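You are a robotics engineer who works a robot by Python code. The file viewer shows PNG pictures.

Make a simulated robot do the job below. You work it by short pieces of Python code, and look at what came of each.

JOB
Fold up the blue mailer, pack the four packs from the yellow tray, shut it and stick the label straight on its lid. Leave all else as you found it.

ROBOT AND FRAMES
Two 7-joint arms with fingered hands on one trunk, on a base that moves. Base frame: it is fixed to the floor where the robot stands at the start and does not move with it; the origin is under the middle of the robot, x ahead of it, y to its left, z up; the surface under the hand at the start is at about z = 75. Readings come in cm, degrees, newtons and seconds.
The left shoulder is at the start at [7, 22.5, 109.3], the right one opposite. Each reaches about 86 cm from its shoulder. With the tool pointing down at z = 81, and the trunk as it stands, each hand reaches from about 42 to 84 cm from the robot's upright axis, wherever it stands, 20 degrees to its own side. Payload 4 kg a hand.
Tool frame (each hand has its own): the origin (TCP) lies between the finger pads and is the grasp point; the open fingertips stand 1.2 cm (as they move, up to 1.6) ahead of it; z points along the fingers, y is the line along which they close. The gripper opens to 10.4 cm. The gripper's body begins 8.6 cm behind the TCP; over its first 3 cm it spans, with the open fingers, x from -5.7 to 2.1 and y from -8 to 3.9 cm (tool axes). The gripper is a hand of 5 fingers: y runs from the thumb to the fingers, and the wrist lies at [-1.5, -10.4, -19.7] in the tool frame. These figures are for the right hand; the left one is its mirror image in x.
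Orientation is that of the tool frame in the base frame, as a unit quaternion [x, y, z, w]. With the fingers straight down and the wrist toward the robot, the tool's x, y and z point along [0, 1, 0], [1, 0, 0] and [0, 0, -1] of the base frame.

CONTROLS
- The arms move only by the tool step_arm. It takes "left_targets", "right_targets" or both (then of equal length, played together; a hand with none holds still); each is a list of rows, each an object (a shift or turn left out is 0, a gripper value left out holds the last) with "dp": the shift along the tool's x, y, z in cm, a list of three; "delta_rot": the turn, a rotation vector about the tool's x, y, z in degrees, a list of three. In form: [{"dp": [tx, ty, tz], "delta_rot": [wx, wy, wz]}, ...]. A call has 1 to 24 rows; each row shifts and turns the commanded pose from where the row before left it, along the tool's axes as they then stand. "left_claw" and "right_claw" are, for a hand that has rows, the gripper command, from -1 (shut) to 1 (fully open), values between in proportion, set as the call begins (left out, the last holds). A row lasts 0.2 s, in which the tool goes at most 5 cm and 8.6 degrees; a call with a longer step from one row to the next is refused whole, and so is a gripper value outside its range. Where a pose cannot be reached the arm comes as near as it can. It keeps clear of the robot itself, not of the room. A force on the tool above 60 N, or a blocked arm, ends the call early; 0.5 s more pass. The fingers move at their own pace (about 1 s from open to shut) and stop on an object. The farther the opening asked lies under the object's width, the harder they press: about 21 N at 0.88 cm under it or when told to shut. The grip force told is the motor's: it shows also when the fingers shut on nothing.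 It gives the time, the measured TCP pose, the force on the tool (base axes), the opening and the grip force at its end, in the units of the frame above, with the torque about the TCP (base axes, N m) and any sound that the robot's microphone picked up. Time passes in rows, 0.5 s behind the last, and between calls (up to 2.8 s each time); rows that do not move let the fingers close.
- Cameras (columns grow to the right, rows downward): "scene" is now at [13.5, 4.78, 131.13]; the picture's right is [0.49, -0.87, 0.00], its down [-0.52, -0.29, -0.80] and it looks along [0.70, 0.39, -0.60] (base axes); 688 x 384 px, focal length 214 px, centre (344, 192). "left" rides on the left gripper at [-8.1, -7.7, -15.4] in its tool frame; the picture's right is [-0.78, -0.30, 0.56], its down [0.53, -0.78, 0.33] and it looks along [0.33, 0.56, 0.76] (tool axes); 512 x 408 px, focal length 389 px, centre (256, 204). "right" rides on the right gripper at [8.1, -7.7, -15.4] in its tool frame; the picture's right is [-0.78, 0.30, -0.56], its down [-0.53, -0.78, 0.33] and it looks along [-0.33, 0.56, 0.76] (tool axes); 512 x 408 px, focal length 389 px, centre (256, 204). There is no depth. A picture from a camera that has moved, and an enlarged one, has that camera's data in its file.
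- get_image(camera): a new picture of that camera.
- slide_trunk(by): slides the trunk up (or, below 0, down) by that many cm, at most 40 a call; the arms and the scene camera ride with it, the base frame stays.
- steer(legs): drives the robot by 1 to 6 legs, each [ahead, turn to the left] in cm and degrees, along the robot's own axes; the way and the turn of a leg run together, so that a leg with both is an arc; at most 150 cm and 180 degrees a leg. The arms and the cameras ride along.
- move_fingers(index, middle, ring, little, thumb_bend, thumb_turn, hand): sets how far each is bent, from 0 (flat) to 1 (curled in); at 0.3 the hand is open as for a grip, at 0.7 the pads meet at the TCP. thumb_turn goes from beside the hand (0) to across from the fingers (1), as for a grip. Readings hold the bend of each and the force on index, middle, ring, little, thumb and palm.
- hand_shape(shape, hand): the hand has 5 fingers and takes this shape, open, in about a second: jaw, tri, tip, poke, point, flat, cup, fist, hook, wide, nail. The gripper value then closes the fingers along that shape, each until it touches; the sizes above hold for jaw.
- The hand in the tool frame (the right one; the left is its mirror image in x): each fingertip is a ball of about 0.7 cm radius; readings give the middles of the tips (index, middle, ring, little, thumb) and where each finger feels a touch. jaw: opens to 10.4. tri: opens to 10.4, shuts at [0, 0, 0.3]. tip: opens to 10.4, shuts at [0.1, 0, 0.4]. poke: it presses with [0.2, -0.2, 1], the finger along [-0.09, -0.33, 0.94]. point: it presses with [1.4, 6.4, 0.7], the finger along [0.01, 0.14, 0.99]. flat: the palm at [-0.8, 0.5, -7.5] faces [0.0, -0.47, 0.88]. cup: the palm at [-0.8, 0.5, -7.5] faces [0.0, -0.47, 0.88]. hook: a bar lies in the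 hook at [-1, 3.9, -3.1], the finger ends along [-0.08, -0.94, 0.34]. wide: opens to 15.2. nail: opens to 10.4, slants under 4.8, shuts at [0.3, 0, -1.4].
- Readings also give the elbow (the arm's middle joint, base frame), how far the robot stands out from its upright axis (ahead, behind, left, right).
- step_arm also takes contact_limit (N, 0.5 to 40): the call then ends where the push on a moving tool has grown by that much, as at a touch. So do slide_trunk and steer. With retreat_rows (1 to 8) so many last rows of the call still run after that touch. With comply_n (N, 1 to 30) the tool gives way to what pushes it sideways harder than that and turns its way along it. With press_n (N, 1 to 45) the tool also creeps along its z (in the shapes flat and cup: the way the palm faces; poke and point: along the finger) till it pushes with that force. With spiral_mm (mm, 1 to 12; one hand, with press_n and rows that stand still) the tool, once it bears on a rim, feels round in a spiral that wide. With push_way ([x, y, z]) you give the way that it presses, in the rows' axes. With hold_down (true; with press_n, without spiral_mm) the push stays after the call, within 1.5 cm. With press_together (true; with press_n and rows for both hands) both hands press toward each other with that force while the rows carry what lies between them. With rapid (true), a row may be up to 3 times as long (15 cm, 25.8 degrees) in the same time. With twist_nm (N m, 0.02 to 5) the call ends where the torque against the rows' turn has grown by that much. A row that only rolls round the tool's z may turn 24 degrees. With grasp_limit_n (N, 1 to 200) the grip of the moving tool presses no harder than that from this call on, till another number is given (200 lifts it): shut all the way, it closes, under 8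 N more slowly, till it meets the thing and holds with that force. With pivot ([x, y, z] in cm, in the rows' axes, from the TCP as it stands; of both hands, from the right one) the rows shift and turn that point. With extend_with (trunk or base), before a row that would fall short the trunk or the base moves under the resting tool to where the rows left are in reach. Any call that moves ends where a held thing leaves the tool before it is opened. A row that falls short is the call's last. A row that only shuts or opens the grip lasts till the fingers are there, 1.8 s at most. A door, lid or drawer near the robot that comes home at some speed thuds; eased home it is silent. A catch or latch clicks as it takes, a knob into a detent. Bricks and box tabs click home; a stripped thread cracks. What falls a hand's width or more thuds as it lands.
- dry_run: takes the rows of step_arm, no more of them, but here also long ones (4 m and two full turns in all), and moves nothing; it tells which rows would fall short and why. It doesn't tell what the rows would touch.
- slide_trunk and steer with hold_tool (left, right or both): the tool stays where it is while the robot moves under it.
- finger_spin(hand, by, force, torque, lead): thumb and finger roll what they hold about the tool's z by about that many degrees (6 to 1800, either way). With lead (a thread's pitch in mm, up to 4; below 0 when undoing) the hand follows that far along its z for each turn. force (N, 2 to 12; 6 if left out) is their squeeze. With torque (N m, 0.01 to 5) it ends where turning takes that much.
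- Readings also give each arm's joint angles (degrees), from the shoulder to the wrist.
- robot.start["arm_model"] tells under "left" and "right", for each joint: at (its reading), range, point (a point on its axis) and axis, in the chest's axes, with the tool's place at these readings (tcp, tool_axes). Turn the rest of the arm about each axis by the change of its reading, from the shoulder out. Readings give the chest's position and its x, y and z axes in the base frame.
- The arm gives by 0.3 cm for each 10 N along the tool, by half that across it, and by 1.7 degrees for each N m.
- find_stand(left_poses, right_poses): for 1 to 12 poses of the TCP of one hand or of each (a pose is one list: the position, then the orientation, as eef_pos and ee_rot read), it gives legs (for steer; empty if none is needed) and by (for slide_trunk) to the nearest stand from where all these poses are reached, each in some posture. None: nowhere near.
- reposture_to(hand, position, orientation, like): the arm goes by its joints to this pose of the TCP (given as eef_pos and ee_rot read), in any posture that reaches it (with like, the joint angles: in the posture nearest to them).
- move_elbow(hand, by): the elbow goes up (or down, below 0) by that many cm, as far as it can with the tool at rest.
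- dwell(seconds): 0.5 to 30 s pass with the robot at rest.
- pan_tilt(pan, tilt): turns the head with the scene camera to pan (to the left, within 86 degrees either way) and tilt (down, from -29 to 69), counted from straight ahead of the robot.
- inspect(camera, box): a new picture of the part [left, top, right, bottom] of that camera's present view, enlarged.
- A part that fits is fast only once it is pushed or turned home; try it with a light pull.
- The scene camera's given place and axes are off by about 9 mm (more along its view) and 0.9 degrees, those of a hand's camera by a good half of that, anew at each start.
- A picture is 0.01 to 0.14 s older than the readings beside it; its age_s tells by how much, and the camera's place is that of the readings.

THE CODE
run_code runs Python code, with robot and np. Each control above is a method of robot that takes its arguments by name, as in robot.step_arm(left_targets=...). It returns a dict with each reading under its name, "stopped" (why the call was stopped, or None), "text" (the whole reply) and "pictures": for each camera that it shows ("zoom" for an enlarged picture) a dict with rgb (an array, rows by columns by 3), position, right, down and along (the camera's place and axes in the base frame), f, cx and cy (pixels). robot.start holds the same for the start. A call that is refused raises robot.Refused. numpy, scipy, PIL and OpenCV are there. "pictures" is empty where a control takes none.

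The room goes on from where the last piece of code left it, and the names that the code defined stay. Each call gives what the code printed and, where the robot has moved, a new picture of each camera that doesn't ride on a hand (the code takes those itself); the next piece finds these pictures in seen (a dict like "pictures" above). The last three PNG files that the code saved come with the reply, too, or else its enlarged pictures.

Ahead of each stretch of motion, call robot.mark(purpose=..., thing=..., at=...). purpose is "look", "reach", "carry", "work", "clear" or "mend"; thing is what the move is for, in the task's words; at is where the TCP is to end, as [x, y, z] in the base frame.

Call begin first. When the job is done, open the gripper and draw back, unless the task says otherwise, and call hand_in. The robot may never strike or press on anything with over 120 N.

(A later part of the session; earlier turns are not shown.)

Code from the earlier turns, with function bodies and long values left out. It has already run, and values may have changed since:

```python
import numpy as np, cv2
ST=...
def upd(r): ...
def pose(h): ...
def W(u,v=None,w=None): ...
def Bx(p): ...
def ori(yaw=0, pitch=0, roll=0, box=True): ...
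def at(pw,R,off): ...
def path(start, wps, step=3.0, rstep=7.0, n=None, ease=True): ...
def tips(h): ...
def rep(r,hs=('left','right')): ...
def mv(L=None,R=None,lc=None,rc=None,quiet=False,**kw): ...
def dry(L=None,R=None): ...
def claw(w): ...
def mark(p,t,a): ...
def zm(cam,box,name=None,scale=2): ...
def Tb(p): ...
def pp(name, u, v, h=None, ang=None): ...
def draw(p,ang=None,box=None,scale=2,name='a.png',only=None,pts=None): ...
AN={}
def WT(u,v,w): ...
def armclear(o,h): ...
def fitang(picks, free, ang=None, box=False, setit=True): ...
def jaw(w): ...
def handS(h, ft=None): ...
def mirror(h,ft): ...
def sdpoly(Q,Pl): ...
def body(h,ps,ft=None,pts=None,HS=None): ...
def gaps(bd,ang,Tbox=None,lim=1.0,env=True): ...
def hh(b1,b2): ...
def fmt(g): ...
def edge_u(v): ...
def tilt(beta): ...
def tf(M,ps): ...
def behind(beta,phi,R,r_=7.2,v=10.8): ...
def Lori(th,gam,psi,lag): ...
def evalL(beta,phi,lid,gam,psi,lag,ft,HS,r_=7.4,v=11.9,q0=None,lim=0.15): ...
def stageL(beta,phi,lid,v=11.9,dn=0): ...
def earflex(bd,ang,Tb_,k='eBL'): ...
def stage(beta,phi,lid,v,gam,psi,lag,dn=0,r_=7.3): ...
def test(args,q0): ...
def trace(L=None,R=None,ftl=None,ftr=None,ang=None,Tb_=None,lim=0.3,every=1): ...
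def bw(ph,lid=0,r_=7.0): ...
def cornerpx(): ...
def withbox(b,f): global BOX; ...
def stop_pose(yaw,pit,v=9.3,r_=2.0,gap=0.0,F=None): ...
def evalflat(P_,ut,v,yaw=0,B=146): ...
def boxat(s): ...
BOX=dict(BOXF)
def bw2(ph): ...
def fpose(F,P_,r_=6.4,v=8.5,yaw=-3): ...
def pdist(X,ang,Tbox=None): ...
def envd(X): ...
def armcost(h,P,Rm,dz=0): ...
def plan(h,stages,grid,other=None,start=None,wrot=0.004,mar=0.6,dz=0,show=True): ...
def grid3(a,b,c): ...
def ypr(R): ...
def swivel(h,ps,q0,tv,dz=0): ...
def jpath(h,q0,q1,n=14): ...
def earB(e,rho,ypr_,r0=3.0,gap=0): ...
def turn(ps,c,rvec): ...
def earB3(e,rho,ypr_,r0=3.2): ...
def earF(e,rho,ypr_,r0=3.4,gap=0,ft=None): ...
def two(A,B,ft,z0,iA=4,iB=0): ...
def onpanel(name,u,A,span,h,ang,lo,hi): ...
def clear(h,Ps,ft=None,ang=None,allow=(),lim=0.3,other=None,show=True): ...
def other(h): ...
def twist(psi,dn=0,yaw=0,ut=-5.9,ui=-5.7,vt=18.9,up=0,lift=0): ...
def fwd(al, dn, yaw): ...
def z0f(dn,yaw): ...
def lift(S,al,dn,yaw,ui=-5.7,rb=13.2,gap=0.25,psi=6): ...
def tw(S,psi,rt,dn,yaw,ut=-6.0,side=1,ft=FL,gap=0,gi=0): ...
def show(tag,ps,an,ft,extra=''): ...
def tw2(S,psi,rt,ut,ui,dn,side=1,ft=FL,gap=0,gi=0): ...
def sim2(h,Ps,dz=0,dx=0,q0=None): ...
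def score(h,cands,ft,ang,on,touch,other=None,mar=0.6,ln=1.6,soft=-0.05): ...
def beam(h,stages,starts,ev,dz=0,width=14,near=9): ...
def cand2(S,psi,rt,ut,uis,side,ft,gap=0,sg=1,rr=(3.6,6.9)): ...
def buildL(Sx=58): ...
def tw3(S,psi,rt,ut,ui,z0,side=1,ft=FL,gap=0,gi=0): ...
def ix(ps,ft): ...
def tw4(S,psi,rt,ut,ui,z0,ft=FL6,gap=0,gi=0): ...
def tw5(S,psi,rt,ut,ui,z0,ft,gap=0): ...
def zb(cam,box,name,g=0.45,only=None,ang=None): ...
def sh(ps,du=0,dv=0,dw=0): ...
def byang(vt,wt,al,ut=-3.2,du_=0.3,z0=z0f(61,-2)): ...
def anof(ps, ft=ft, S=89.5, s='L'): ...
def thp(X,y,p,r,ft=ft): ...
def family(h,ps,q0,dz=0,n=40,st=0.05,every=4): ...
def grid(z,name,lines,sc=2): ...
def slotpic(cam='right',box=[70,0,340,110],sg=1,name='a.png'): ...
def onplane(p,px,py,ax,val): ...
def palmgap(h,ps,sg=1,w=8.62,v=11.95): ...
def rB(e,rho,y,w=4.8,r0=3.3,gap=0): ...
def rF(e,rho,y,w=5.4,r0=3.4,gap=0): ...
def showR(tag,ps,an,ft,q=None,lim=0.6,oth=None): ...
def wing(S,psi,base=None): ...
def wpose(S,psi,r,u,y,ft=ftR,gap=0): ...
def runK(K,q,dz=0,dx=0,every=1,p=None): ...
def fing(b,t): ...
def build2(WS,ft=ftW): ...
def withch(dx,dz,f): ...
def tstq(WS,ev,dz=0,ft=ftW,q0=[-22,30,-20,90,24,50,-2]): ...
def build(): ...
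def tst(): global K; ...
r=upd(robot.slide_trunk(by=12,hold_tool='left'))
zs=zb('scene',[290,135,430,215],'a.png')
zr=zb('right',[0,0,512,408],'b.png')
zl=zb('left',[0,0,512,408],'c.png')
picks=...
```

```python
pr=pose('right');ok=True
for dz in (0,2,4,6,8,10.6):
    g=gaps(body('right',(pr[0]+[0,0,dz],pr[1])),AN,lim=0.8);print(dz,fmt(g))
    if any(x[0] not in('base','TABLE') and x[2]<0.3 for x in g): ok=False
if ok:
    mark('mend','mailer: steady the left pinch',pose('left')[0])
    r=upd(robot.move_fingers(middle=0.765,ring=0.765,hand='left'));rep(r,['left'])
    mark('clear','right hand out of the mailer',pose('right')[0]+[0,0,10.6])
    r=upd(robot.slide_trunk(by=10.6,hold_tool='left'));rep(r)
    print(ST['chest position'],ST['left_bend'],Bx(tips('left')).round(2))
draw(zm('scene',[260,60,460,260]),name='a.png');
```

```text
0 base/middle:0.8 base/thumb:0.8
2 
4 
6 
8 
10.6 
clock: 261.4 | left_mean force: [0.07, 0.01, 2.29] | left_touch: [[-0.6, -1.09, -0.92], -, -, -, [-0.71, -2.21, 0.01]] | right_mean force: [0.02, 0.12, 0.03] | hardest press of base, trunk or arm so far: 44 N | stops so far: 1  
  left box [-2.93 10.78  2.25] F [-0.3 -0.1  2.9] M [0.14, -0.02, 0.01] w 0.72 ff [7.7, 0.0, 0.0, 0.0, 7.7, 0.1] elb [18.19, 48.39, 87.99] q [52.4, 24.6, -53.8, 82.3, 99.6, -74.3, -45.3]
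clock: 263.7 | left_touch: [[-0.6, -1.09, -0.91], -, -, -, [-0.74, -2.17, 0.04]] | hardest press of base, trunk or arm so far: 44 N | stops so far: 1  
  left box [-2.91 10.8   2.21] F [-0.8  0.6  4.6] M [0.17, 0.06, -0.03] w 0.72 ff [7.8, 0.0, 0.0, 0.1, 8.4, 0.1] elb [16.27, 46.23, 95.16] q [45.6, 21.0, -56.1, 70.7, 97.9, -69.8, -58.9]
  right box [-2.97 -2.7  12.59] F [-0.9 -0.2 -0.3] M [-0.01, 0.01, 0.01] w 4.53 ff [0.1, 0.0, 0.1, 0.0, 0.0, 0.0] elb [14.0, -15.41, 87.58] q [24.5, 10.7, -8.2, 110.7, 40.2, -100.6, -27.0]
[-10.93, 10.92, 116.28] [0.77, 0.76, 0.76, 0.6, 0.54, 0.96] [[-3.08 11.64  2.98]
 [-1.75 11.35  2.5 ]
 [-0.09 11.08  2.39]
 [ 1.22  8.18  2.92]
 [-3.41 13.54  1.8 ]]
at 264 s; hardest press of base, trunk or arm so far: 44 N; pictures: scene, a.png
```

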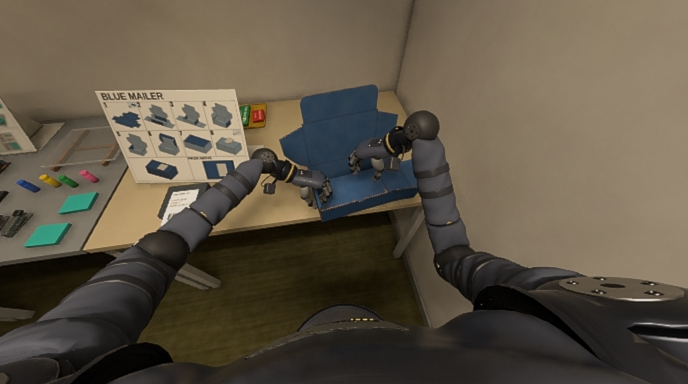

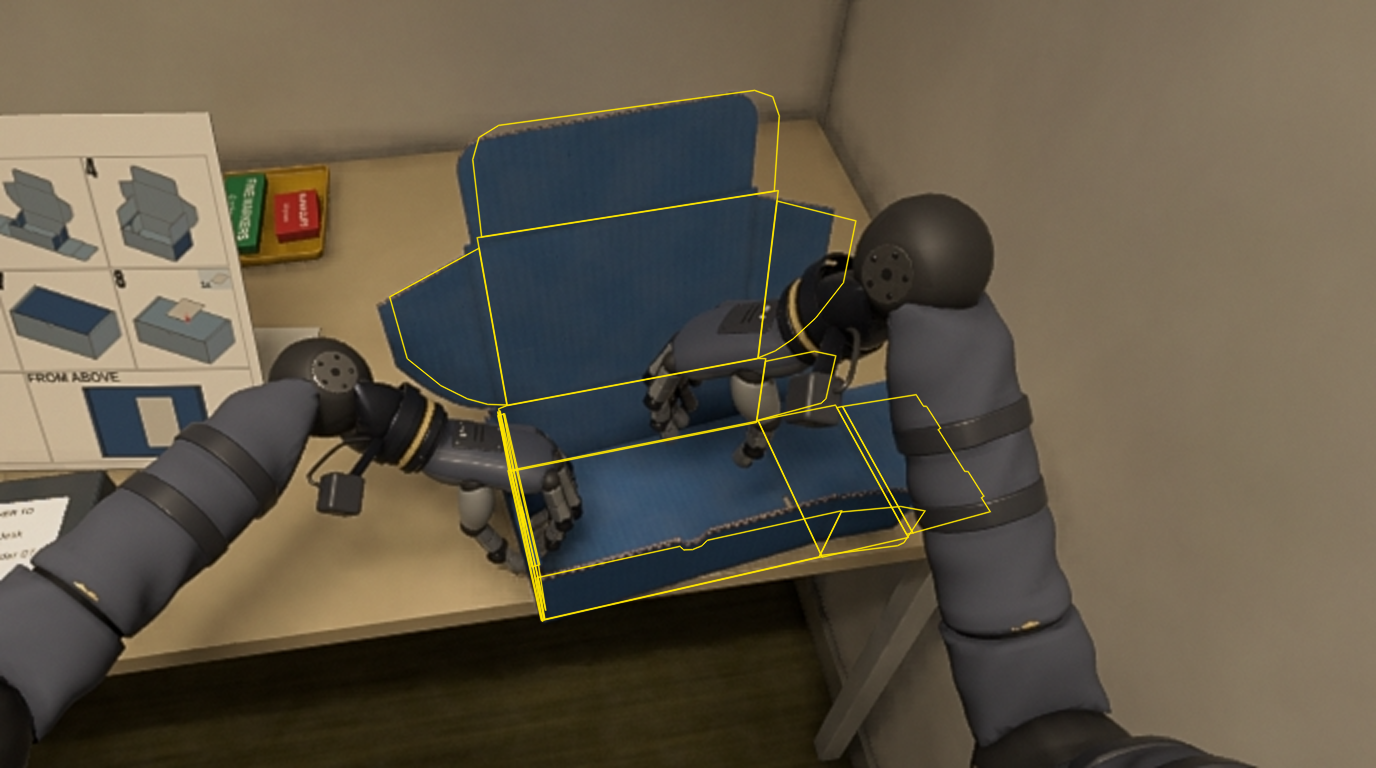

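```python
pL=pose('left');T_=tips('left');cp=(T_[0]+T_[4])/2;print(Tb(cp))
BOX2=dict(c=WT(-19.6,15.3,0),yaw=5.6-3.0);BOX2['c'][2]=BOX['c'][2]
tgt=withbox(BOX2,lambda:W(-3.25,12.6,0));tgt[2]=cp[2]+0.02
def carry(f,g):
    q=turn(pL,cp,[0,0,np.radians(-13*g)]);return (q[0]+(tgt-cp)*f,q[1])
PL=path(cmd('left'),[carry(0.12,0.1),carry(0.5,0.6),carry(1,1)],step=1.3,rstep=3)
o=sim2('left',PL);print(len(PL),o[-1][0].round(0),Tb(o[-1][3][3]).round(0));armclear(o,'left')
bL2=body('left',PL[-1],pts=o[-1][3]);print(withbox(BOX2,lambda:fmt(gaps(bL2,AN,lim=0.3))))
print(withbox(BOX2,lambda:fmt(gaps(other('right'),AN,lim=2))))
if dry(L=PL):
    mark('carry','blue mailer: slide it left, away from the wall',PL[-1][0])
    r=mv(L=PL)
BOX=dict(BOX2)
zs=zm('scene',[230,100,430,260]);draw(zs,name='a.png');zr=zb('right',[0,0,512,408],'b.png');zl=zb('left',[0,0,512,408],'c.png')
```

```text
[-22.46  12.13   2.39]
15 [ 48.  32. -53.  62. 107. -90. -82.] [-42.  49.  23.]
    left clear {'wall': 55.3, 'table': 13.3, 'stand': 7.9, 'card': 10.6}
eFL/index:-0.1 SL/index:0.2 SL/thumb:0.2 spL/palm:0.2 inL/index:-0.5 inL/middle:-0.1 inL/palm:0.2

dry: every row is in reach
clock: 266.9 | left_touch: [[-0.58, -1.09, -0.91], -, -, -, [-0.68, -2.17, -0.05]] | left joints allow a turn about the tool's z of: [90.0, -240.0] | hardest press of base, trunk or arm so far: 44 N | stops so far: 1  
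  left box [-1.43 26.46  2.11] F [-0.1 -0.2  1.6] M [0.07, 0.02, 0.0] w 0.75 ff [7.7, 0.0, 0.0, 0.0, 6.8, 0.2] elb [14.99, 51.73, 97.88] q [47.2, 31.5, -52.3, 62.0, 105.9, -90.4, -81.8]
at 267 s; hardest press of base, trunk or arm so far: 44 N; pictures: scene, a.png, b.png, c.png
```

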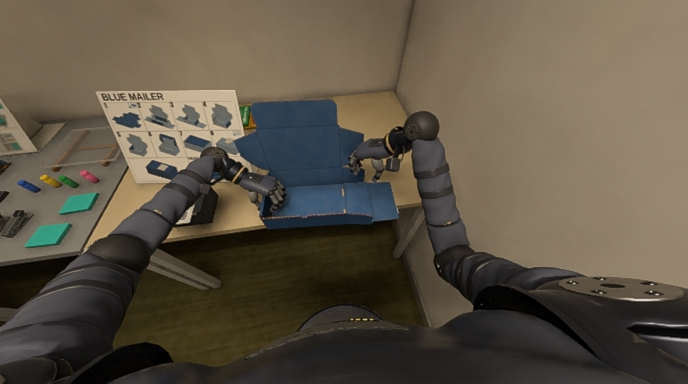

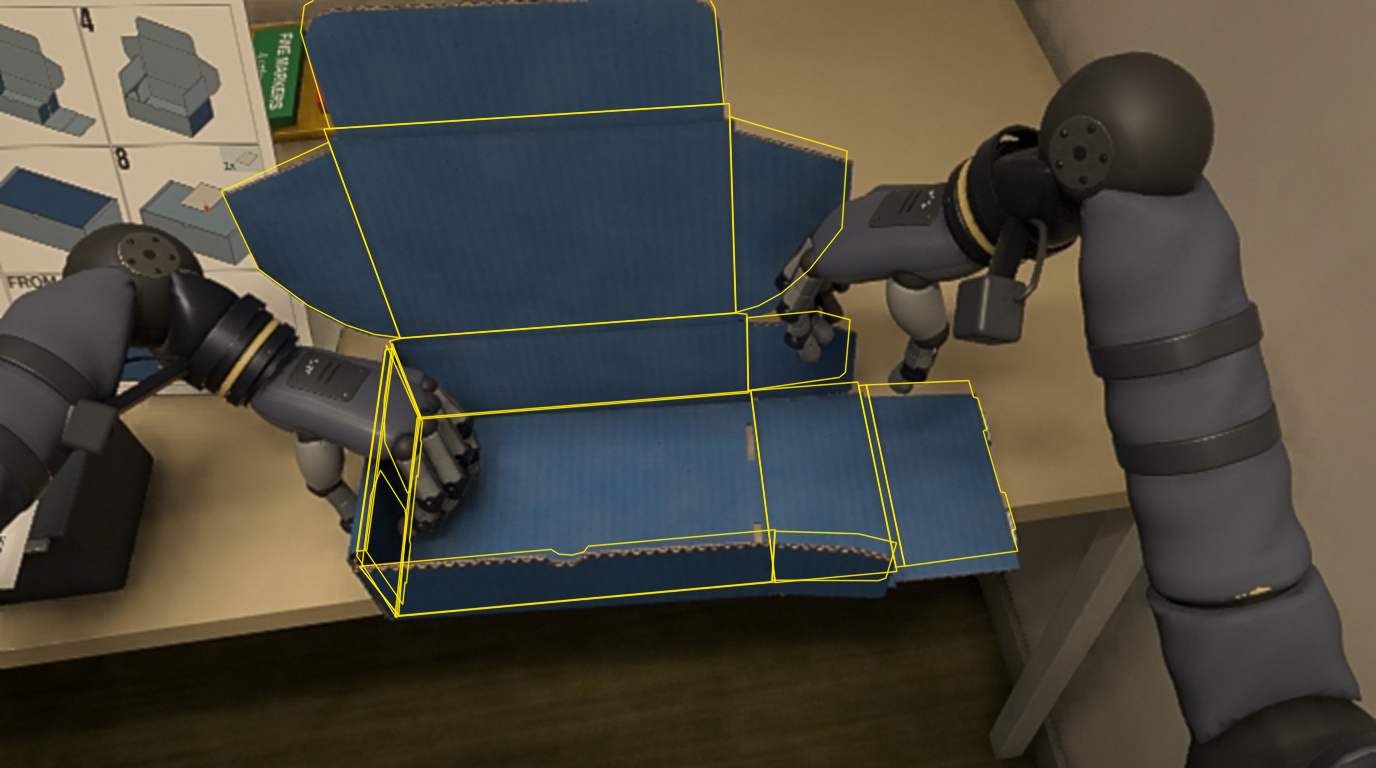

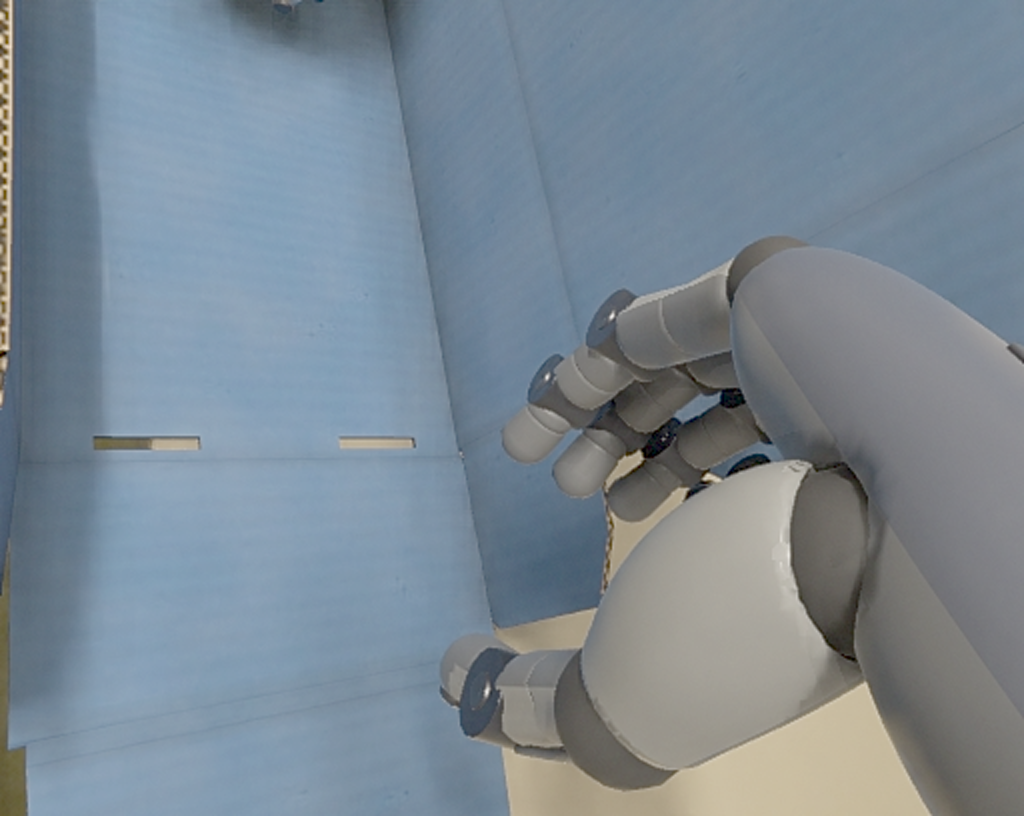

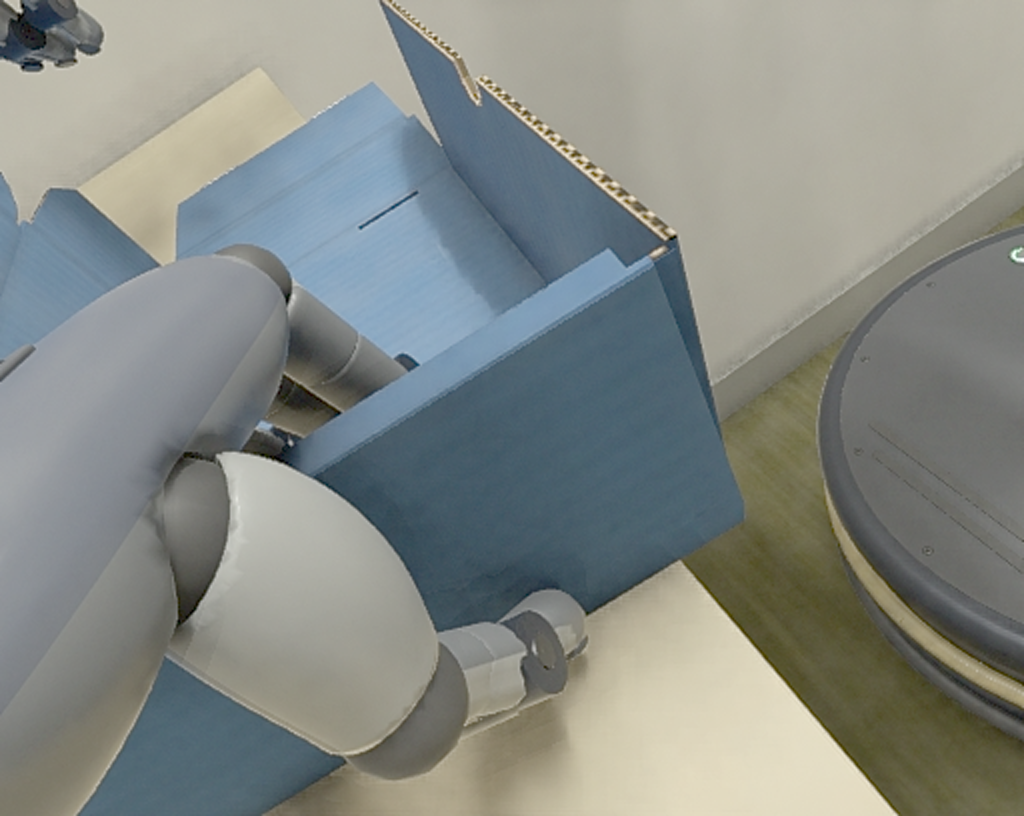

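```python
picks=[(zr,94,436,'base',-6,-11.73,.16),(zr,200,449,'base',-2.62,-12.18,.16),(zr,339,437,'base',2.62,-11.73,.16),(zr,415,447,'base',6,-12.18,.16),(zr,461,455,'base',8.2,-12.45),(zr,8,748,'SR',-8.25,-20.81),(zr,497,627,'eBR',8.45,-19.6),
(zs,895,582,'inR',-7.9,-21.42),(zs,1020,568,'inR',-7.53,-29.35),(zs,976,394,'inR',7.53,-29.35),(zs,394,618,'SL',-8.25,12.55,0),(zs,775,545,'F',-16.23,-12.34),(zs,584,556,'F',-16.23,-1.1),(zs,850,160,'dR',29.0,-18.72),(zs,226,194,'dL',29.0,18.72),
(zl,745,519,'SL',-8.25,12.55,0),(zl,673,238,'F',-16.23,12.34),(zl,483,77,'F',-16.23,1.1),(zl,373,83,'inR',-7.53,-29.35),(zl,178,205,'inR',7.53,-29.35)]
fitang(picks,['F','B','lid'],box=True);print(BOX,Tb(BOX['c']),BOX['yaw']-5.6,edge_u(-26),edge_u(0),edge_u(13))
print(Bx(tips('left')).round(2),Bx(tips('right')).round(2),ypr(pose('left')[1]))
fL=mirror('left',jaw(8))
HL=(W(-0.8,4.7,1.35),ori(-76,-0.5,0));print(Bx(HL[0]+HL[1].apply(fL)).round(1),fmt(gaps(body('left',HL,fL),AN,lim=1.5)))
pL=pose('left')
PL=path(pL,[sh(pL,0.2,0.3,2.5),(W(-2.0,10.4,9.6),ori(-88,8,-6)),(W(-1.2,6.0,10.2),ori(-80,2,-2)),sh(HL,0,0,5.5),sh(HL,0,0,0.5)],step=2.2,rstep=5)
print(len(PL),clear('left',PL,fL,allow=('base',),lim=0.5,other=other('right')));o=sim2('left',PL);print(o[-1][0].round(0),Tb(o[-1][3][3]).round(0));armclear(o,'left')
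```

```text
{'F': np.float64(84.8), 'B': np.float64(74.6), 'lid': np.float64(16.2)} shift [-0.59  0.05 -1.67] res cm [-0.09  0.11  0.02  0.08  0.02  0.08  0.1   0.09  0.06  0.01 -0.    0.12  0.38 -0.26  0.57  0.07 -0.09  0.18 -0.08  0.14 -0.36  0.23 -0.22  0.01 -0.09  0.07
  0.17  0.19  0.11 -0.16  0.05  0.05  0.09  0.13 -0.01  0.13  0.01  0.12 -0.1   0.21]
{'c': array([39.46, 20.61, 74.89]), 'yaw': np.float64(0.9250148145361443)} [-20.18  15.41   0.  ] -4.674985185463855 -2.609088899191441 -4.736353091814367 -5.79998518812583
[[-2.85 11.37  2.88]
 [-1.53 11.03  2.4 ]
 [ 0.12 10.68  2.3 ]
 [ 1.29  7.72  2.82]
 [-3.09 13.29  1.7 ]] [[  2.17 -15.79  12.22]
 [  3.58 -16.61  12.2 ]
 [  5.04 -17.55  12.6 ]
 [  6.41 -17.97  13.89]
 [ -0.52 -21.    12.27]] [-98.  14. -14.]
[[-0.2 -0.   0.8]
 [ 1.4  0.4  0.7]
 [ 3.1  0.8  1.2]
 [ 4.5  1.1  2.8]
 [-1.9  9.3  1. ]] base/index:-0.1 base/middle:-0.1 base/ring:0.3 base/thumb:0.1 inL/thumb:1.3 TABLE/index:0.1 TABLE/middle:0.1 TABLE/ring:0.5 TABLE/thumb:0.2
  row 6 SL/thumb:0.2 spL/thumb:0.2 inL/thumb:0.2  
13 False
[ 43.  37. -58.  91.  78. -62. -42.] [-44.  51.  22.]
    left clear {'wall': 60.4, 'table': 14.0, 'stand': 8.4, 'card': 11.0}
at 267 s; hardest press of base, trunk or arm so far: 44 N; pictures: none, as the robot has not moved
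```

```python
AN.update(B=85.7,lid=-1.6);fitang(picks,['F','lid'],box=True)
HL=(W(-0.6,4.7,1.35),ori(-76,-1.0,0))
PL=path(pL,[sh(pL,0.1,0.2,2.5),(W(-2.0,10.6,9.4),ori(-90,8,-7)),(W(-1.5,8.0,11.4),ori(-84,4,-4)),(W(-0.9,5.2,9.6),ori(-79,0,-1)),sh(HL,0,0,5),sh(HL,0,0,0.5)],step=2.2,rstep=5)
print(len(PL),clear('left',PL,fL,allow=('base',),lim=0.5,other=other('right')))
fR=jaw(5.2)
pre=at(W(2.5,-25.6,5.0),ori(28,8,42),fR[4]);pre2=at(W(10.9,-22.6,3.5),ori(20,10,52),fR[4])
PR=path(pose('right'),[pre],n=len(PL))
print(clear('right',PR,fR,lim=0.8));o=sim2('right',PR);print(o[-1][0].round(0),Tb(o[-1][3][3]).round(0))
q1,pts=swivel('right',pre2,o[-1][0],-23);print(q1.round(0),Tb(pts[3]).round(0))
for ps,pts in jpath('right',o[-1][0],q1,10): showR('',ps,AN,fR,(np.zeros(7),0,0,pts),lim=1.2)
```

```text
{'F': np.float64(84.7), 'lid': np.float64(-1.2)} shift [ 0.   -0.01 -0.03] res cm [-0.1   0.12  0.01  0.09  0.02  0.08  0.1   0.1   0.06  0.02 -0.01  0.13  0.42 -0.26  0.58  0.07 -0.08  0.19 -0.07  0.15 -0.36  0.22 -0.22  0.02 -0.08  0.07
  0.23  0.16 -0.03 -0.2   0.04  0.05  0.09  0.14 -0.02  0.13  0.02  0.11 -0.09  0.2 ]
13 True
  row 3 dR/ring:0.7  
False
[ 22.   7.  18.  82.  59. -91. -23.] [-51. -17.  12.]
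[ 33.  20.  -8.  55.  87. -65. -25.] [-46. -23.  16.]
 th [  2.5 -25.6   5. ] ix [  8.  -22.1   6.2] [28.  8. 42.] q[0, 0, 0, 0, 0, 0, 0] el[-51, -17, 12] e0.0 WALL/forearm:2.8 
 th [  3.6 -24.6   5.2] ix [  9.1 -21.1   6.5] [28.  9. 43.] q[0, 0, 0, 0, 0, 0, 0] el[-50, -18, 12] e0.0 eBR/index:0.5 
 th [  4.6 -23.8   5.2] ix [ 10.1 -20.3   6.8] [29. 10. 44.] q[0, 0, 0, 0, 0, 0, 0] el[-50, -18, 13] e0.0 eBR/index:0.2 
 th [  5.6 -23.1   5.2] ix [ 11.  -19.6   6.9] [28. 11. 46.] q[0, 0, 0, 0, 0, 0, 0] el[-49, -19, 13] e0.0 eBR/index:1.0 
 th [  6.5 -22.5   5.2] ix [ 12.  -19.1   6.8] [28. 11. 47.] q[0, 0, 0, 0, 0, 0, 0] el[-48, -20, 14] e0.0  
 th [  7.4 -22.2   5. ] ix [ 12.9 -18.8   6.7] [27. 12. 48.] q[0, 0, 0, 0, 0, 0, 0] el[-48, -20, 14] e0.0  
 th [  8.2 -22.    4.8] ix [ 13.8 -18.7   6.5] [26. 12. 49.] q[0, 0, 0, 0, 0, 0, 0] el[-47, -21, 15] e0.0  
 th [  9.1 -22.    4.4] ix [ 14.8 -18.9   6.1] [24. 11. 50.] q[0, 0, 0, 0, 0, 0, 0] el[-47, -22, 15] e0.0  
 th [ 10.  -22.2   4. ] ix [ 15.8 -19.3   5.6] [22. 11. 51.] q[0, 0, 0, 0, 0, 0, 0] el[-46, -22, 16] e0.0  
 th [ 10.9 -22.6   3.5] ix [ 16.8 -20.    5. ] [20. 10. 52.] q[0, 0, 0, 0, 0, 0, 0] el[-46, -23, 16] e0.0
at 267 s; hardest press of base, trunk or arm so far: 44 N; pictures: none, as the robot has not moved
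```

```python
pre=at(W(3.0,-26.6,6.2),ori(32,7,36),fR[4]);pre2=at(W(11.0,-24.6,3.9),ori(22,10,50),fR[4])
PR=path(pose('right'),[sh(turn(pose('right'),pose('right')[0],[0,0,0]),0,-2.5,-0.8),pre,pre2],n=16)
PL=path(pL,[sh(pL,0.1,0.2,2.5),(W(-2.0,10.6,9.4),ori(-90,8,-7)),(W(-1.5,8.0,11.4),ori(-84,4,-4)),(W(-0.9,5.2,9.6),ori(-79,0,-1)),sh(HL,0,0,5),sh(HL,0,0,0.5)],n=15)
PL=[pL]*2+PL  # the fingers open first
okR=clear('right',PR,fR,lim=0.8);okL=clear('left',PL[2:],fL,allow=('base',),lim=0.5)
o=sim2('right',PR);print(o[-1][0].round(0),Tb(o[-1][3][3]).round(0))
B0=rB(-5,6,(20,10,52),5.2,gap=1.2)
q1,pts=swivel('right',B0,o[-1][0],-22);print(q1.round(0),Tb(pts[3]).round(0))
for ps,pts in jpath('right',o[-1][0],q1,7): showR('',ps,AN,fR,(np.zeros(7),0,0,pts),lim=1.2)
if okR and okL and dry(L=PL,R=PR):
    mark('reach','mailer: left hand onto its base, right hand to the back right ear',PR[-1][0])
    r=mv(L=PL,R=PR,lc=claw(8),rc=claw(5.2))
    print(Bx(tips('left')).round(2))
    draw(zm('scene',[230,100,430,260]),name='a.png')
```

```text
row 0 TABLE/thumb:0.5  
[ 36.   8.  20.  54.  60. -82. -31.] [-44. -17.  16.]
[ 33.  18. -15.  57.  88. -59. -22.] [-46. -22.  16.]
 th [ 11.  -24.6   3.9] ix [ 16.8 -21.7   5.4] [22. 10. 50.] q[0, 0, 0, 0, 0, 0, 0] el[-44, -17, 16] e0.0 WALL/forearm:1.7 WALL/wrist:2.0 
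 th [ 11.6 -23.7   4.3] ix [ 17.4 -20.9   5.9] [22. 11. 49.] q[0, 0, 0, 0, 0, 0, 0] el[-44, -18, 16] e0.0 WALL/forearm:2.6 WALL/wrist:2.9 
 th [ 12.  -22.7   4.5] ix [ 17.8 -19.9   6.2] [21. 11. 49.] q[0, 0, 0, 0, 0, 0, 0] el[-44, -19, 16] e0.0  
 th [ 12.1 -21.6   4.5] ix [ 17.9 -18.9   6.2] [21. 12. 49.] q[0, 0, 0, 0, 0, 0, 0] el[-45, -20, 16] e0.0  
 th [ 12.  -20.5   4.3] ix [ 17.8 -17.7   6. ] [21. 12. 50.] q[0, 0, 0, 0, 0, 0, 0] el[-45, -20, 16] e0.0  
 th [ 11.6 -19.3   3.8] ix [ 17.5 -16.6   5.5] [20. 11. 51.] q[0, 0, 0, 0, 0, 0, 0] el[-45, -21, 16] e0.0  
 th [ 11.  -18.1   3.2] ix [ 16.9 -15.5   4.7] [20. 10. 52.] q[0, 0, 0, 0, 0, 0, 0] el[-46, -22, 16] e0.0 eBR/thumb:0.5
at 267 s; hardest press of base, trunk or arm so far: 44 N; pictures: none, as the robot has not moved
```

```python
def wallmin(Ps,ft,o=None):
    o=o or sim2('right',Ps);m=[]
    for ps,k in zip(Ps,o):
        X,r_,n=body('right',ps,ft,pts=k[3]);m.append(min((Tb(X)[:,1]+34.4-r_).min(),Tb(k[3][3])[1]+34.4-5.8))
    return np.round(m,1)
pre=at(W(3.2,-25.2,5.0),ori(24,7,34),fR[4]);pre2=at(W(11.2,-23.2,3.7),ori(20,10,46),fR[4])
PR=path(pose('right'),[sh(turn(pose('right'),pose('right')[0],[0,0,-0.12]),-0.5,-2.5,-1.5),pre,pre2],n=17)
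okR=clear('right',PR,fR,lim=0.8);print(wallmin(PR,fR))
okL=clear('left',PL[3:],fL,allow=('base',),lim=0.5)
if okR and okL and wallmin(PR,fR).min()>3 and dry(L=PL,R=PR):
    mark('reach','mailer: left hand onto its base, right hand to the back right ear',PR[-1][0])
    r=mv(L=PL,R=PR,lc=claw(8),rc=claw(5.2))
    print(Bx(tips('left')).round(2))
    draw(zm('scene',[230,100,430,260]),name='a.png')
```

```text
[10.4  9.9  9.9 10.1 10.3 10.6  9.7  8.6  7.6  6.7  5.9  5.2  4.6  4.3  4.1  4.   4. ]
dry: every row is in reach
clock: 271.4 | left joints allow a turn about the tool's z of: [140.0, -140.0] | right joints allow a turn about the tool's z of: [130.0, -30.0] | hardest press of base, trunk or arm so far: 44 N | stops so far: 1  
  left box [-0.79  4.82  1.86] F [-0.1  0.1  0.6] M [-0.01, -0.02, 0.02] w 8.0 ff [0.1, 0.0, 0.1, 0.0, 0.1, 0.1] elb [12.12, 53.82, 97.37] q [43.7, 36.4, -57.6, 91.3, 77.5, -62.7, -41.8]
  right box [ 14.32 -22.39   4.67] F [-0.  -1.  -0.2] M [-0.01, 0.03, -0.03] w 5.14 ff [0.1, 0.0, 0.0, 0.0, 0.1, 0.0] elb [17.0, -16.87, 89.88] q [31.6, 13.1, 4.9, 60.8, 69.0, -70.8, -23.4]
[[-0.26  0.08  1.33]
 [ 1.44  0.5   1.34]
 [ 3.05  0.98  1.69]
 [ 4.57  1.01  3.28]
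 [-1.91  9.5   1.6 ]]
at 271 s; hardest press of base, trunk or arm so far: 44 N; pictures: scene, a.png
```

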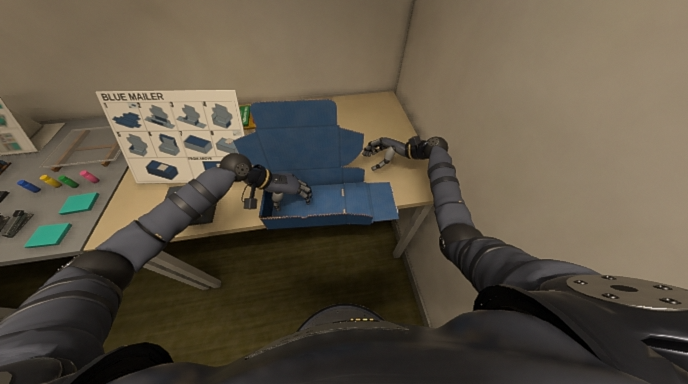

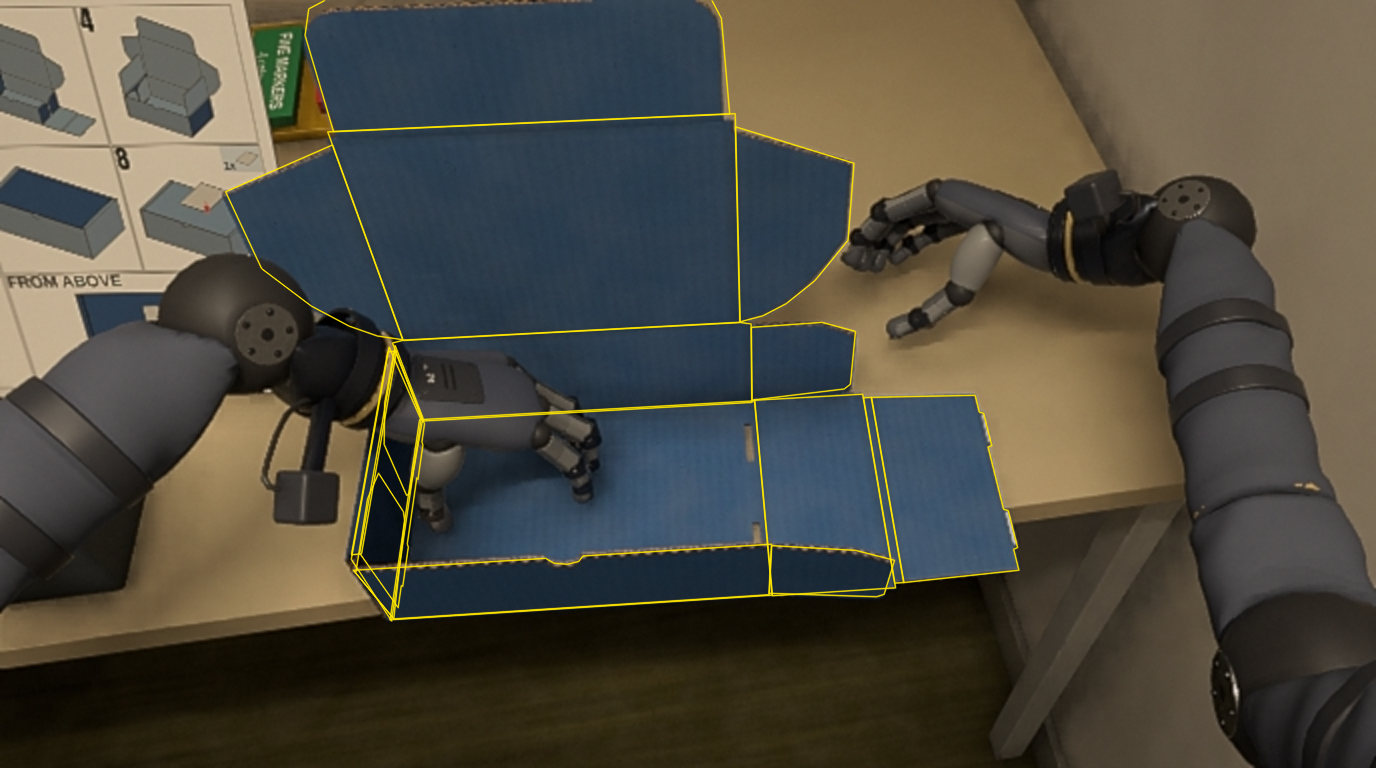

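```python
pL=pose('left');mark('work','mailer: hold its base down',pL[0]-[0,0,0.5])
r=mv(L=[pL]*5,press_n=22,hold_down=True,keep='l')
print(Bx(tips('left')).round(2),ST['right_fingertips'],Tb(ST['right_elbow']))
bL=other('left');fR=np.array(ST['right_fingertips'])
def rB(e,rho,y,ft=None,r0=3.3,gap=0):
    ft=fR if ft is None else ft
    return at(W(pp('eBR',8.2+r0,-12.34-rho,-0.8-gap,dict(AN,eBR=e))),ori(*y),ft[4])
SB=[(-5,6.6,(20,10,48),1.1),(0,5.9,(19,10,50),0),(25,5.9,(15,9,52),0),(52,5.7,(9,7,54),0),(80,5.4,(1,5,56),0),(105,5.1,(-6,3,57),0),(128,5,(-10,2,57),0)]
KB=[('B%d'%e,rB(e,rho,y,gap=g),dict(AN,eBR=e)) for e,rho,y,g in SB]
for (n,ps,an),(_,q_,e,er,o) in zip(KB,runK([k[:2] for k in KB],ST['right_joint angles'],p=pose('right'))): showR(n,ps,an,fR,o[-1],lim=0.6,oth=bL)
for e,w_ in((145,3.4),(160,2.3)): showR(str(e),rB(e,5,(-11,2,57),jaw(w_)),dict(AN,eBR=e),jaw(w_),oth=bL)
PR=path(pose('right'),[k[1] for k in KB],step=1.6,rstep=5);print(len(PR));dry(R=PR)
```

```text
clock: 272.9 | left_mean force: [-0.68, 1.44, 14.77] | left_still pressing with: 22 | left_touch: [-, [0.78, 4.53, 1.1], -, -, [-0.47, -5.53, 1.04]] | right_mean force: [-0.02, -0.01, 0.14] | left joints allow a turn about the tool's z of: [140.0, -150.0] | hardest press of base, trunk or arm so far: 44 N | stops so far: 1  
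  left box [-0.64  4.85  1.46] F [-0.8  1.7 21.3] M [-0.4, -0.21, 0.07] w 7.67 ff [0.0, 15.7, 0.0, 0.1, 4.9, 0.1] elb [12.08, 53.71, 96.96] q [42.7, 36.3, -57.2, 90.5, 77.9, -61.2, -43.3]
[[-0.05  0.08  1.19]
 [ 1.5   0.78  1.21]
 [ 3.22  1.02  1.43]
 [ 4.71  1.09  3.04]
 [-1.95  9.63  1.19]] [[0.56, 3.38, 0.4], [-1.08, 3.43, 0.4], [-2.81, 3.4, 0.01], [-4.3, 3.51, -1.17], [-0.12, -3.37, 0.31]] [-46.19 -19.7   14.99]
B-5 th [ 11.  -18.7   3.2] ix [ 17.  -16.    4.8] [20. 10. 48.] q[31, 9, 3, 61, 68, -68, -22] el[-46, -17, 15] e0.0 eBR/thumb:0.4 18.9
B0 th [  9.3 -18.2   3.3] ix [ 15.4 -15.6   4.9] [19. 10. 50.] q[28, 8, 4, 66, 68, -68, -20] el[-48, -17, 14] e0.0 eBR/thumb:-0.7 17.8
B25 th [  6.8 -18.1   3.5] ix [ 13.  -15.9   5. ] [15.  9. 52.] q[21, 8, 5, 75, 67, -67, -13] el[-51, -17, 12] e0.0 eBR/thumb:-0.0 16.7
B52 th [  4.5 -16.5   3.7] ix [ 11. -15.   5.] [ 9.  7. 54.] q[14, 5, 6, 85, 62, -64, -5] el[-55, -15, 10] e0.0 eBR/thumb:0.1 14.7
B80 th [  3.3 -14.1   3.8] ix [ 10.  -13.6   4.9] [ 1.  5. 56.] q[9, 1, 5, 92, 54, -58, 4] el[-58, -13, 9] e0.0 eBR/thumb:0.0 12.2
B105 th [  3.3 -11.9   3.8] ix [ 10.  -12.1   4.6] [-6.  3. 57.] q[6, -5, 5, 96, 44, -54, 12] el[-59, -9, 9] e0.0 eBR/thumb:0.1 10.0
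B128 th [  4.  -10.    3.7] ix [ 10.7 -10.7   4.5] [-10.   2.  57.] q[6, -9, 4, 96, 37, -52, 16] el[-59, -7, 9] e0.0 eBR/thumb:0.0 8.2
145 th [ 4.9 -8.7  3.6] ix [ 9.7 -9.2  4.2] [-11.   2.  57.]  B/index:0.4 B/middle:0.4 B/ring:0.3 eBR/index:0.5 eBR/thumb:0.0 SR/little:0.6 7.3
160 th [ 5.9 -7.9  3.6] ix [ 9.7 -8.2  4.1] [-11.   2.  57.]  base/little:0.5 B/index:0.3 B/little:-0.1 B/middle:0.4 B/ring:0.3 eBR/index:0.3 eBR/little:-0.1 eBR/thumb:0.1 SR/little:0.5 dR/index:0.2 dR/palm:0.0 TABLE/little:0.4 7.1
14
dry: every row is in reach
at 273 s; hardest press of base, trunk or arm so far: 44 N; pictures: scene
```

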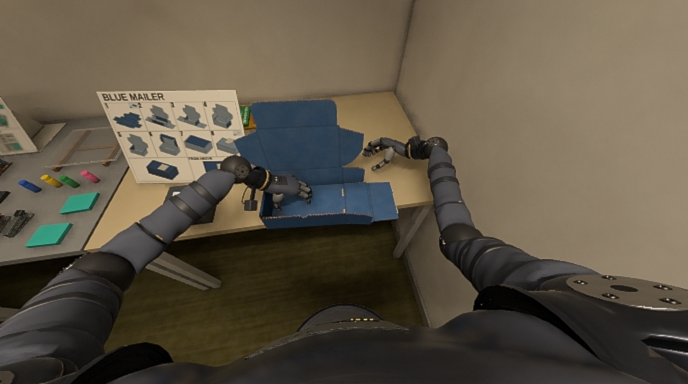

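```python
SB[-2]=(105,5.0,(-6,3,58),0);SB[-1]=(128,4.8,(-10,2,59),0)
KB=[('B%d'%e,rB(e,rho,y,gap=g),dict(AN,eBR=e)) for e,rho,y,g in SB]
for e,w_ in((145,3.4),(160,2.3)):
    for y in((-11,2,59),(-7,2,59),(-14,2,59)): showR(str(e),rB(e,4.6,y,jaw(w_)),dict(AN,eBR=e),jaw(w_),oth=bL)
PR=path(pose('right'),[k[1] for k in KB],step=1.5,rstep=5)
if dry(R=PR):
    mark('work','back right ear of the mailer: fold it in',PR[-1][0])
    r=mv(R=PR);print(Tb(ST['right_elbow']),Bx(tips('right')).round(1))
AN['eBR']=128
draw(zm('scene',[260,130,420,240]),name='a.png');zr=zb('right',[0,0,512,408],'b.png');zl=zb('left',[0,0,512,408],'c.png')
```

```text
145 th [ 5.1 -9.1  3.6] ix [ 9.9 -9.6  4.2] [-11.   2.  59.]  B/ring:0.6 eBR/thumb:0.1 TABLE/little:0.4 7.7
145 th [ 5.1 -9.1  3.6] ix [ 9.9 -9.3  4.2] [-7.  2. 59.]  eBR/thumb:0.1 TABLE/little:0.4 7.7
145 th [ 5.1 -9.1  3.6] ix [ 9.9 -9.8  4.2] [-14.   2.  59.]  B/index:0.6 B/middle:0.6 B/ring:0.4 eBR/ring:0.5 eBR/thumb:0.1 SR/little:0.5 TABLE/little:0.4 7.7
160 th [ 6.1 -8.3  3.6] ix [ 9.8 -8.6  4.1] [-11.   2.  59.]  base/little:0.5 B/index:0.5 B/little:0.2 B/middle:0.5 B/ring:0.5 eBR/little:0.2 eBR/thumb:0.1 SR/little:0.5 dR/palm:0.4 TABLE/little:0.3 7.4
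160 th [ 6.1 -8.3  3.6] ix [ 9.8 -8.4  4.1] [-7.  2. 59.]  B/index:0.5 B/little:0.4 B/middle:0.6 eBR/little:0.4 eBR/thumb:0.1 dR/palm:0.0 TABLE/little:0.3 7.4
160 th [ 6.1 -8.3  3.6] ix [ 9.8 -8.8  4.1] [-14.   2.  59.]  base/little:0.4 B/index:0.5 B/little:0.1 B/middle:0.5 B/ring:0.3 eBR/index:0.5 eBR/little:0.1 eBR/thumb:0.1 SR/little:0.3 TABLE/little:0.3 7.4
dry: every row is in reach
clock: 276.8 | left_still pressing with: 22 | left_touch: [[-0.96, 5.15, 1.14], [0.77, 4.5, 1.04], -, -, [-0.4, -5.51, 1.01]] | right_touch: [-, -, -, -, [0.32, -3.08, 0.99]] | right joints allow a turn about the tool's z of: [50.0, -20.0] | hardest press of base, trunk or arm so far: 44 N | stops so far: 1  
  right box [  7.52 -10.76   4.19] F [-1.3 -0.3  0.6] M [0.03, 0.04, 0.07] w 5.3 ff [0.0, 0.0, 0.1, 0.0, 1.0, 0.0] elb [4.59, -15.33, 84.12] q [7.3, 9.3, -12.8, 94.4, 42.6, -38.2, 34.3]
[-58.39 -16.96   9.23] [[ 10.9 -10.7   4.6]
 [ 10.9 -11.6   3.2]
 [ 10.7 -12.8   1.9]
 [ 10.5 -14.5   1.2]
 [  4.3  -9.9   4. ]]
at 277 s; hardest press of base, trunk or arm so far: 44 N; pictures: scene, a.png, b.png, c.png
```

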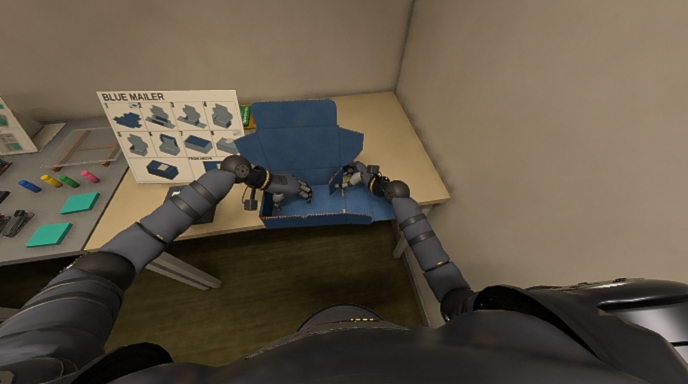

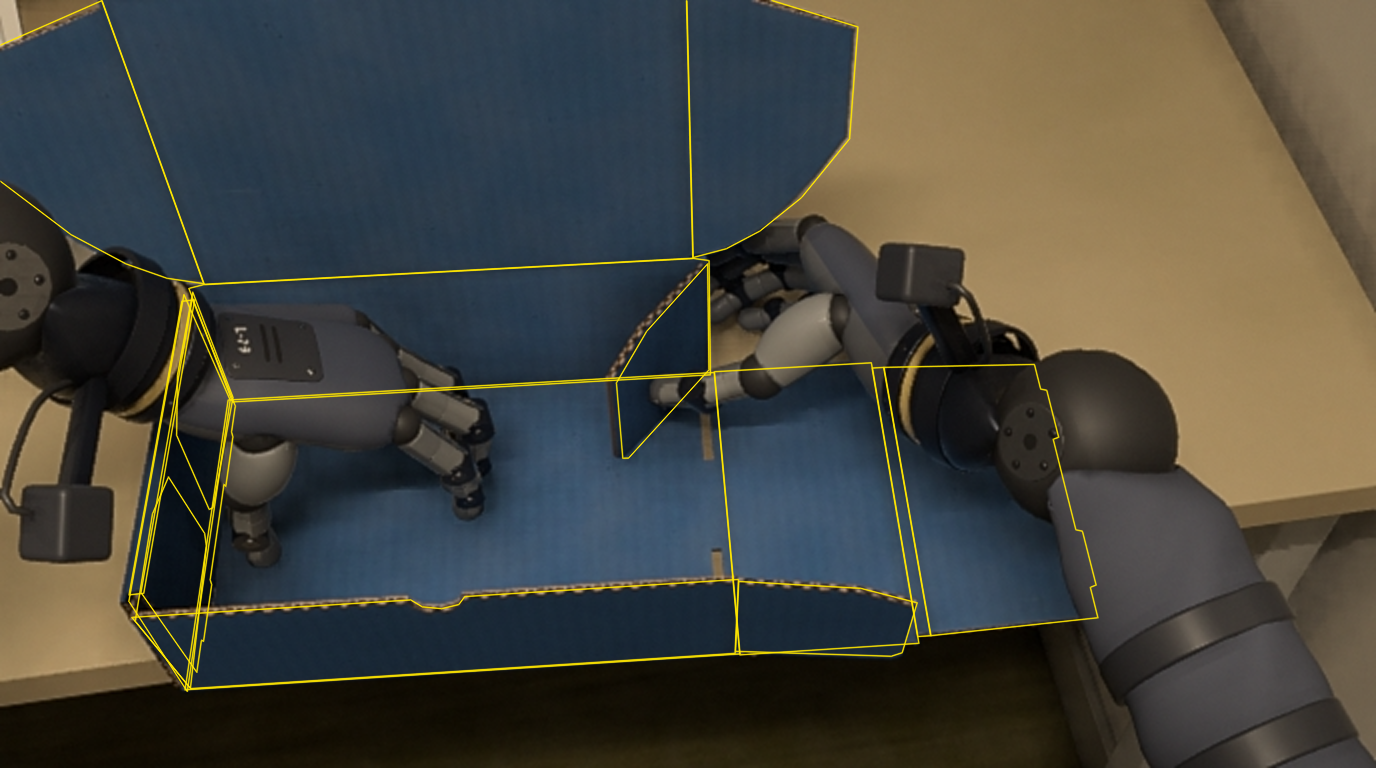

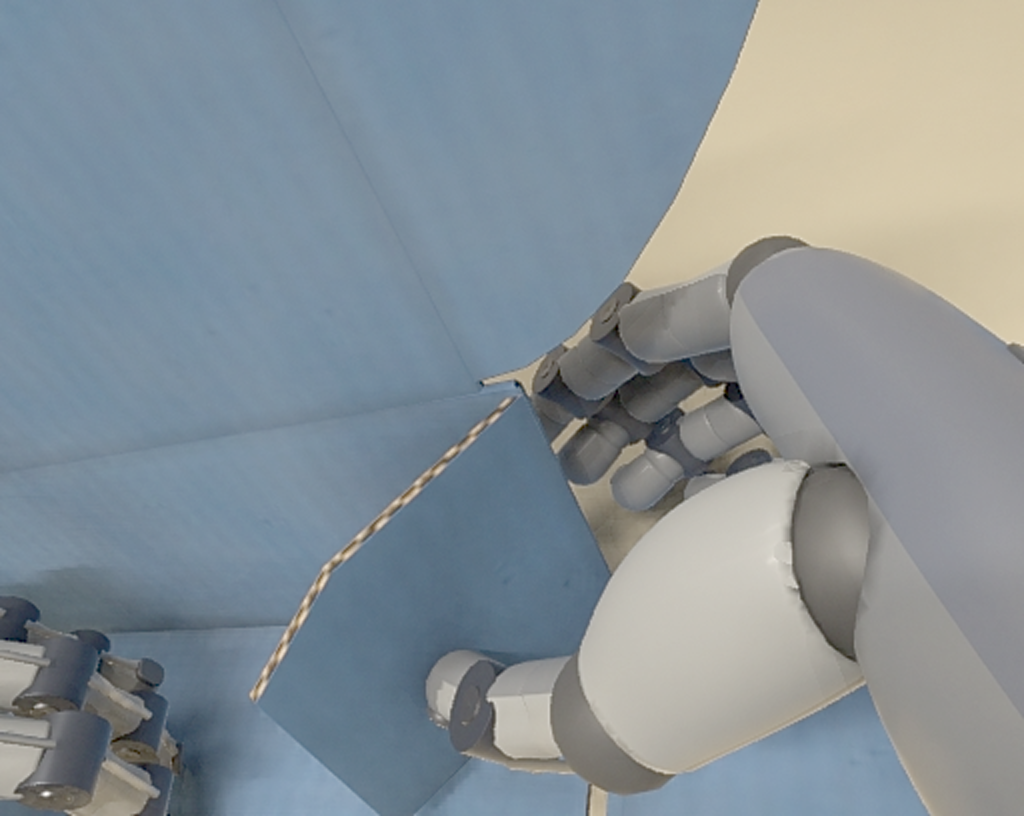

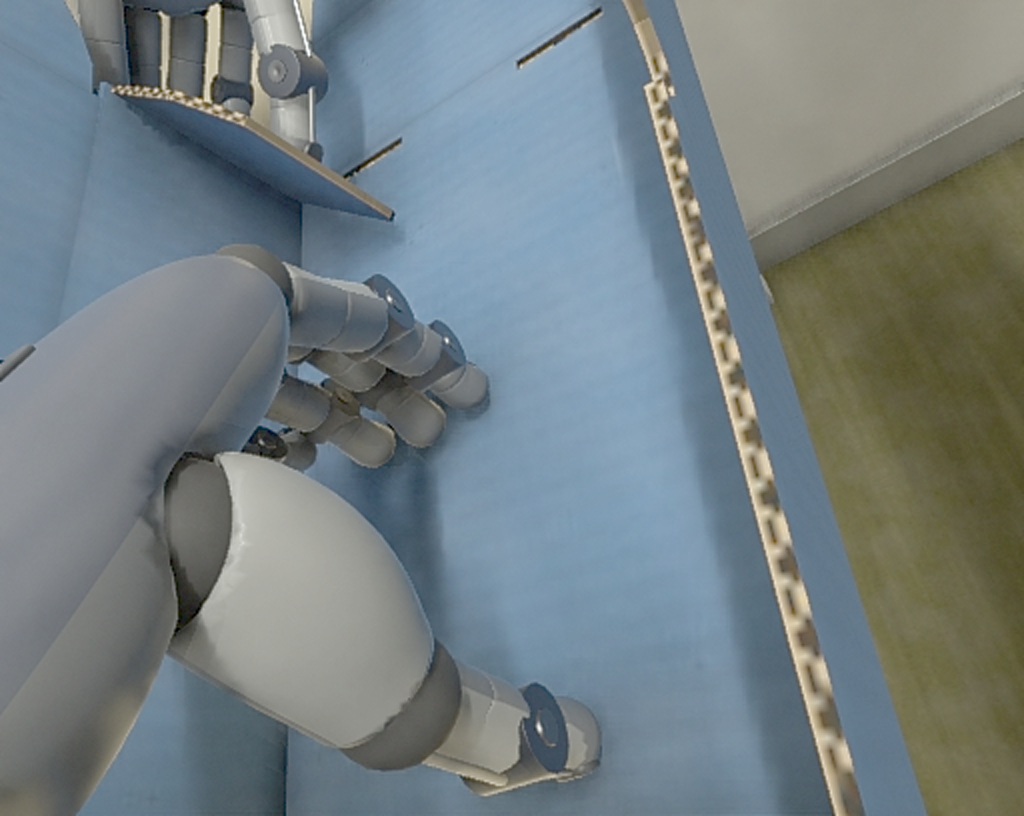

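```python
def jr(w): return jaw(w)+[0,0,-0.27]
E1=rB(147,4.6,(-11,2,59),jr(3.3));E2=rB(163,4.6,(-12,2,59),jr(2.1))
showR('',E2,dict(AN,eBR=163),jr(2.1),oth=bL)
PR=path(pose('right'),[E1,E2],n=4,ease=False)
mark('work','back right ear of the mailer: crease it',PR[-1][0])
r=mv(R=PR,rc=claw(2.1));print(Tb(ST['right_elbow']),Bx(tips('right')).round(1))
AN['eBR']=163
draw(zm('scene',[290,150,400,230]),name='a.png');zl=zb('left',[0,0,300,240],'c.png')
```

```text
th [ 6.3 -8.2  3.5] ix [ 9.8 -8.5  4.1] [-12.   2.  59.]  base/little:0.4 B/index:0.5 B/little:0.1 B/middle:0.5 B/ring:0.4 eBR/little:0.1 eBR/thumb:0.0 SR/little:0.4 dR/palm:0.3 TABLE/little:0.3 7.4
clock: 278.1 | left_still pressing with: 22 | left_touch: [[-0.97, 5.04, 1.09], [0.78, 4.48, 1.14], -, -, [-0.46, -5.55, 0.94]] | right_touch: [-, -, -, [-4.53, 1.99, -0.47], [0.09, -1.58, 0.59]] | right joints allow a turn about the tool's z of: [40.0, -20.0] | hardest press of base, trunk or arm so far: 44 N | stops so far: 1  
  right box [ 7.96 -8.76  3.6 ] F [-0.6 -0.5  1.4] M [-0.09, -0.04, 0.03] w 3.2 ff [0.0, 0.1, 0.0, 1.6, 1.0, 0.0] elb [5.1, -15.42, 84.3] q [8.7, 9.4, -18.0, 93.1, 33.9, -34.3, 44.3]
[-57.89 -17.1    9.41] [[  9.9  -8.6   4. ]
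 [ 10.1  -9.5   2.6]
 [  9.3 -10.6   1.3]
 [  9.4 -12.3   0.7]
 [  5.8  -8.1   3.4]]
at 279 s; hardest press of base, trunk or arm so far: 44 N; pictures: scene, a.png, c.png
```

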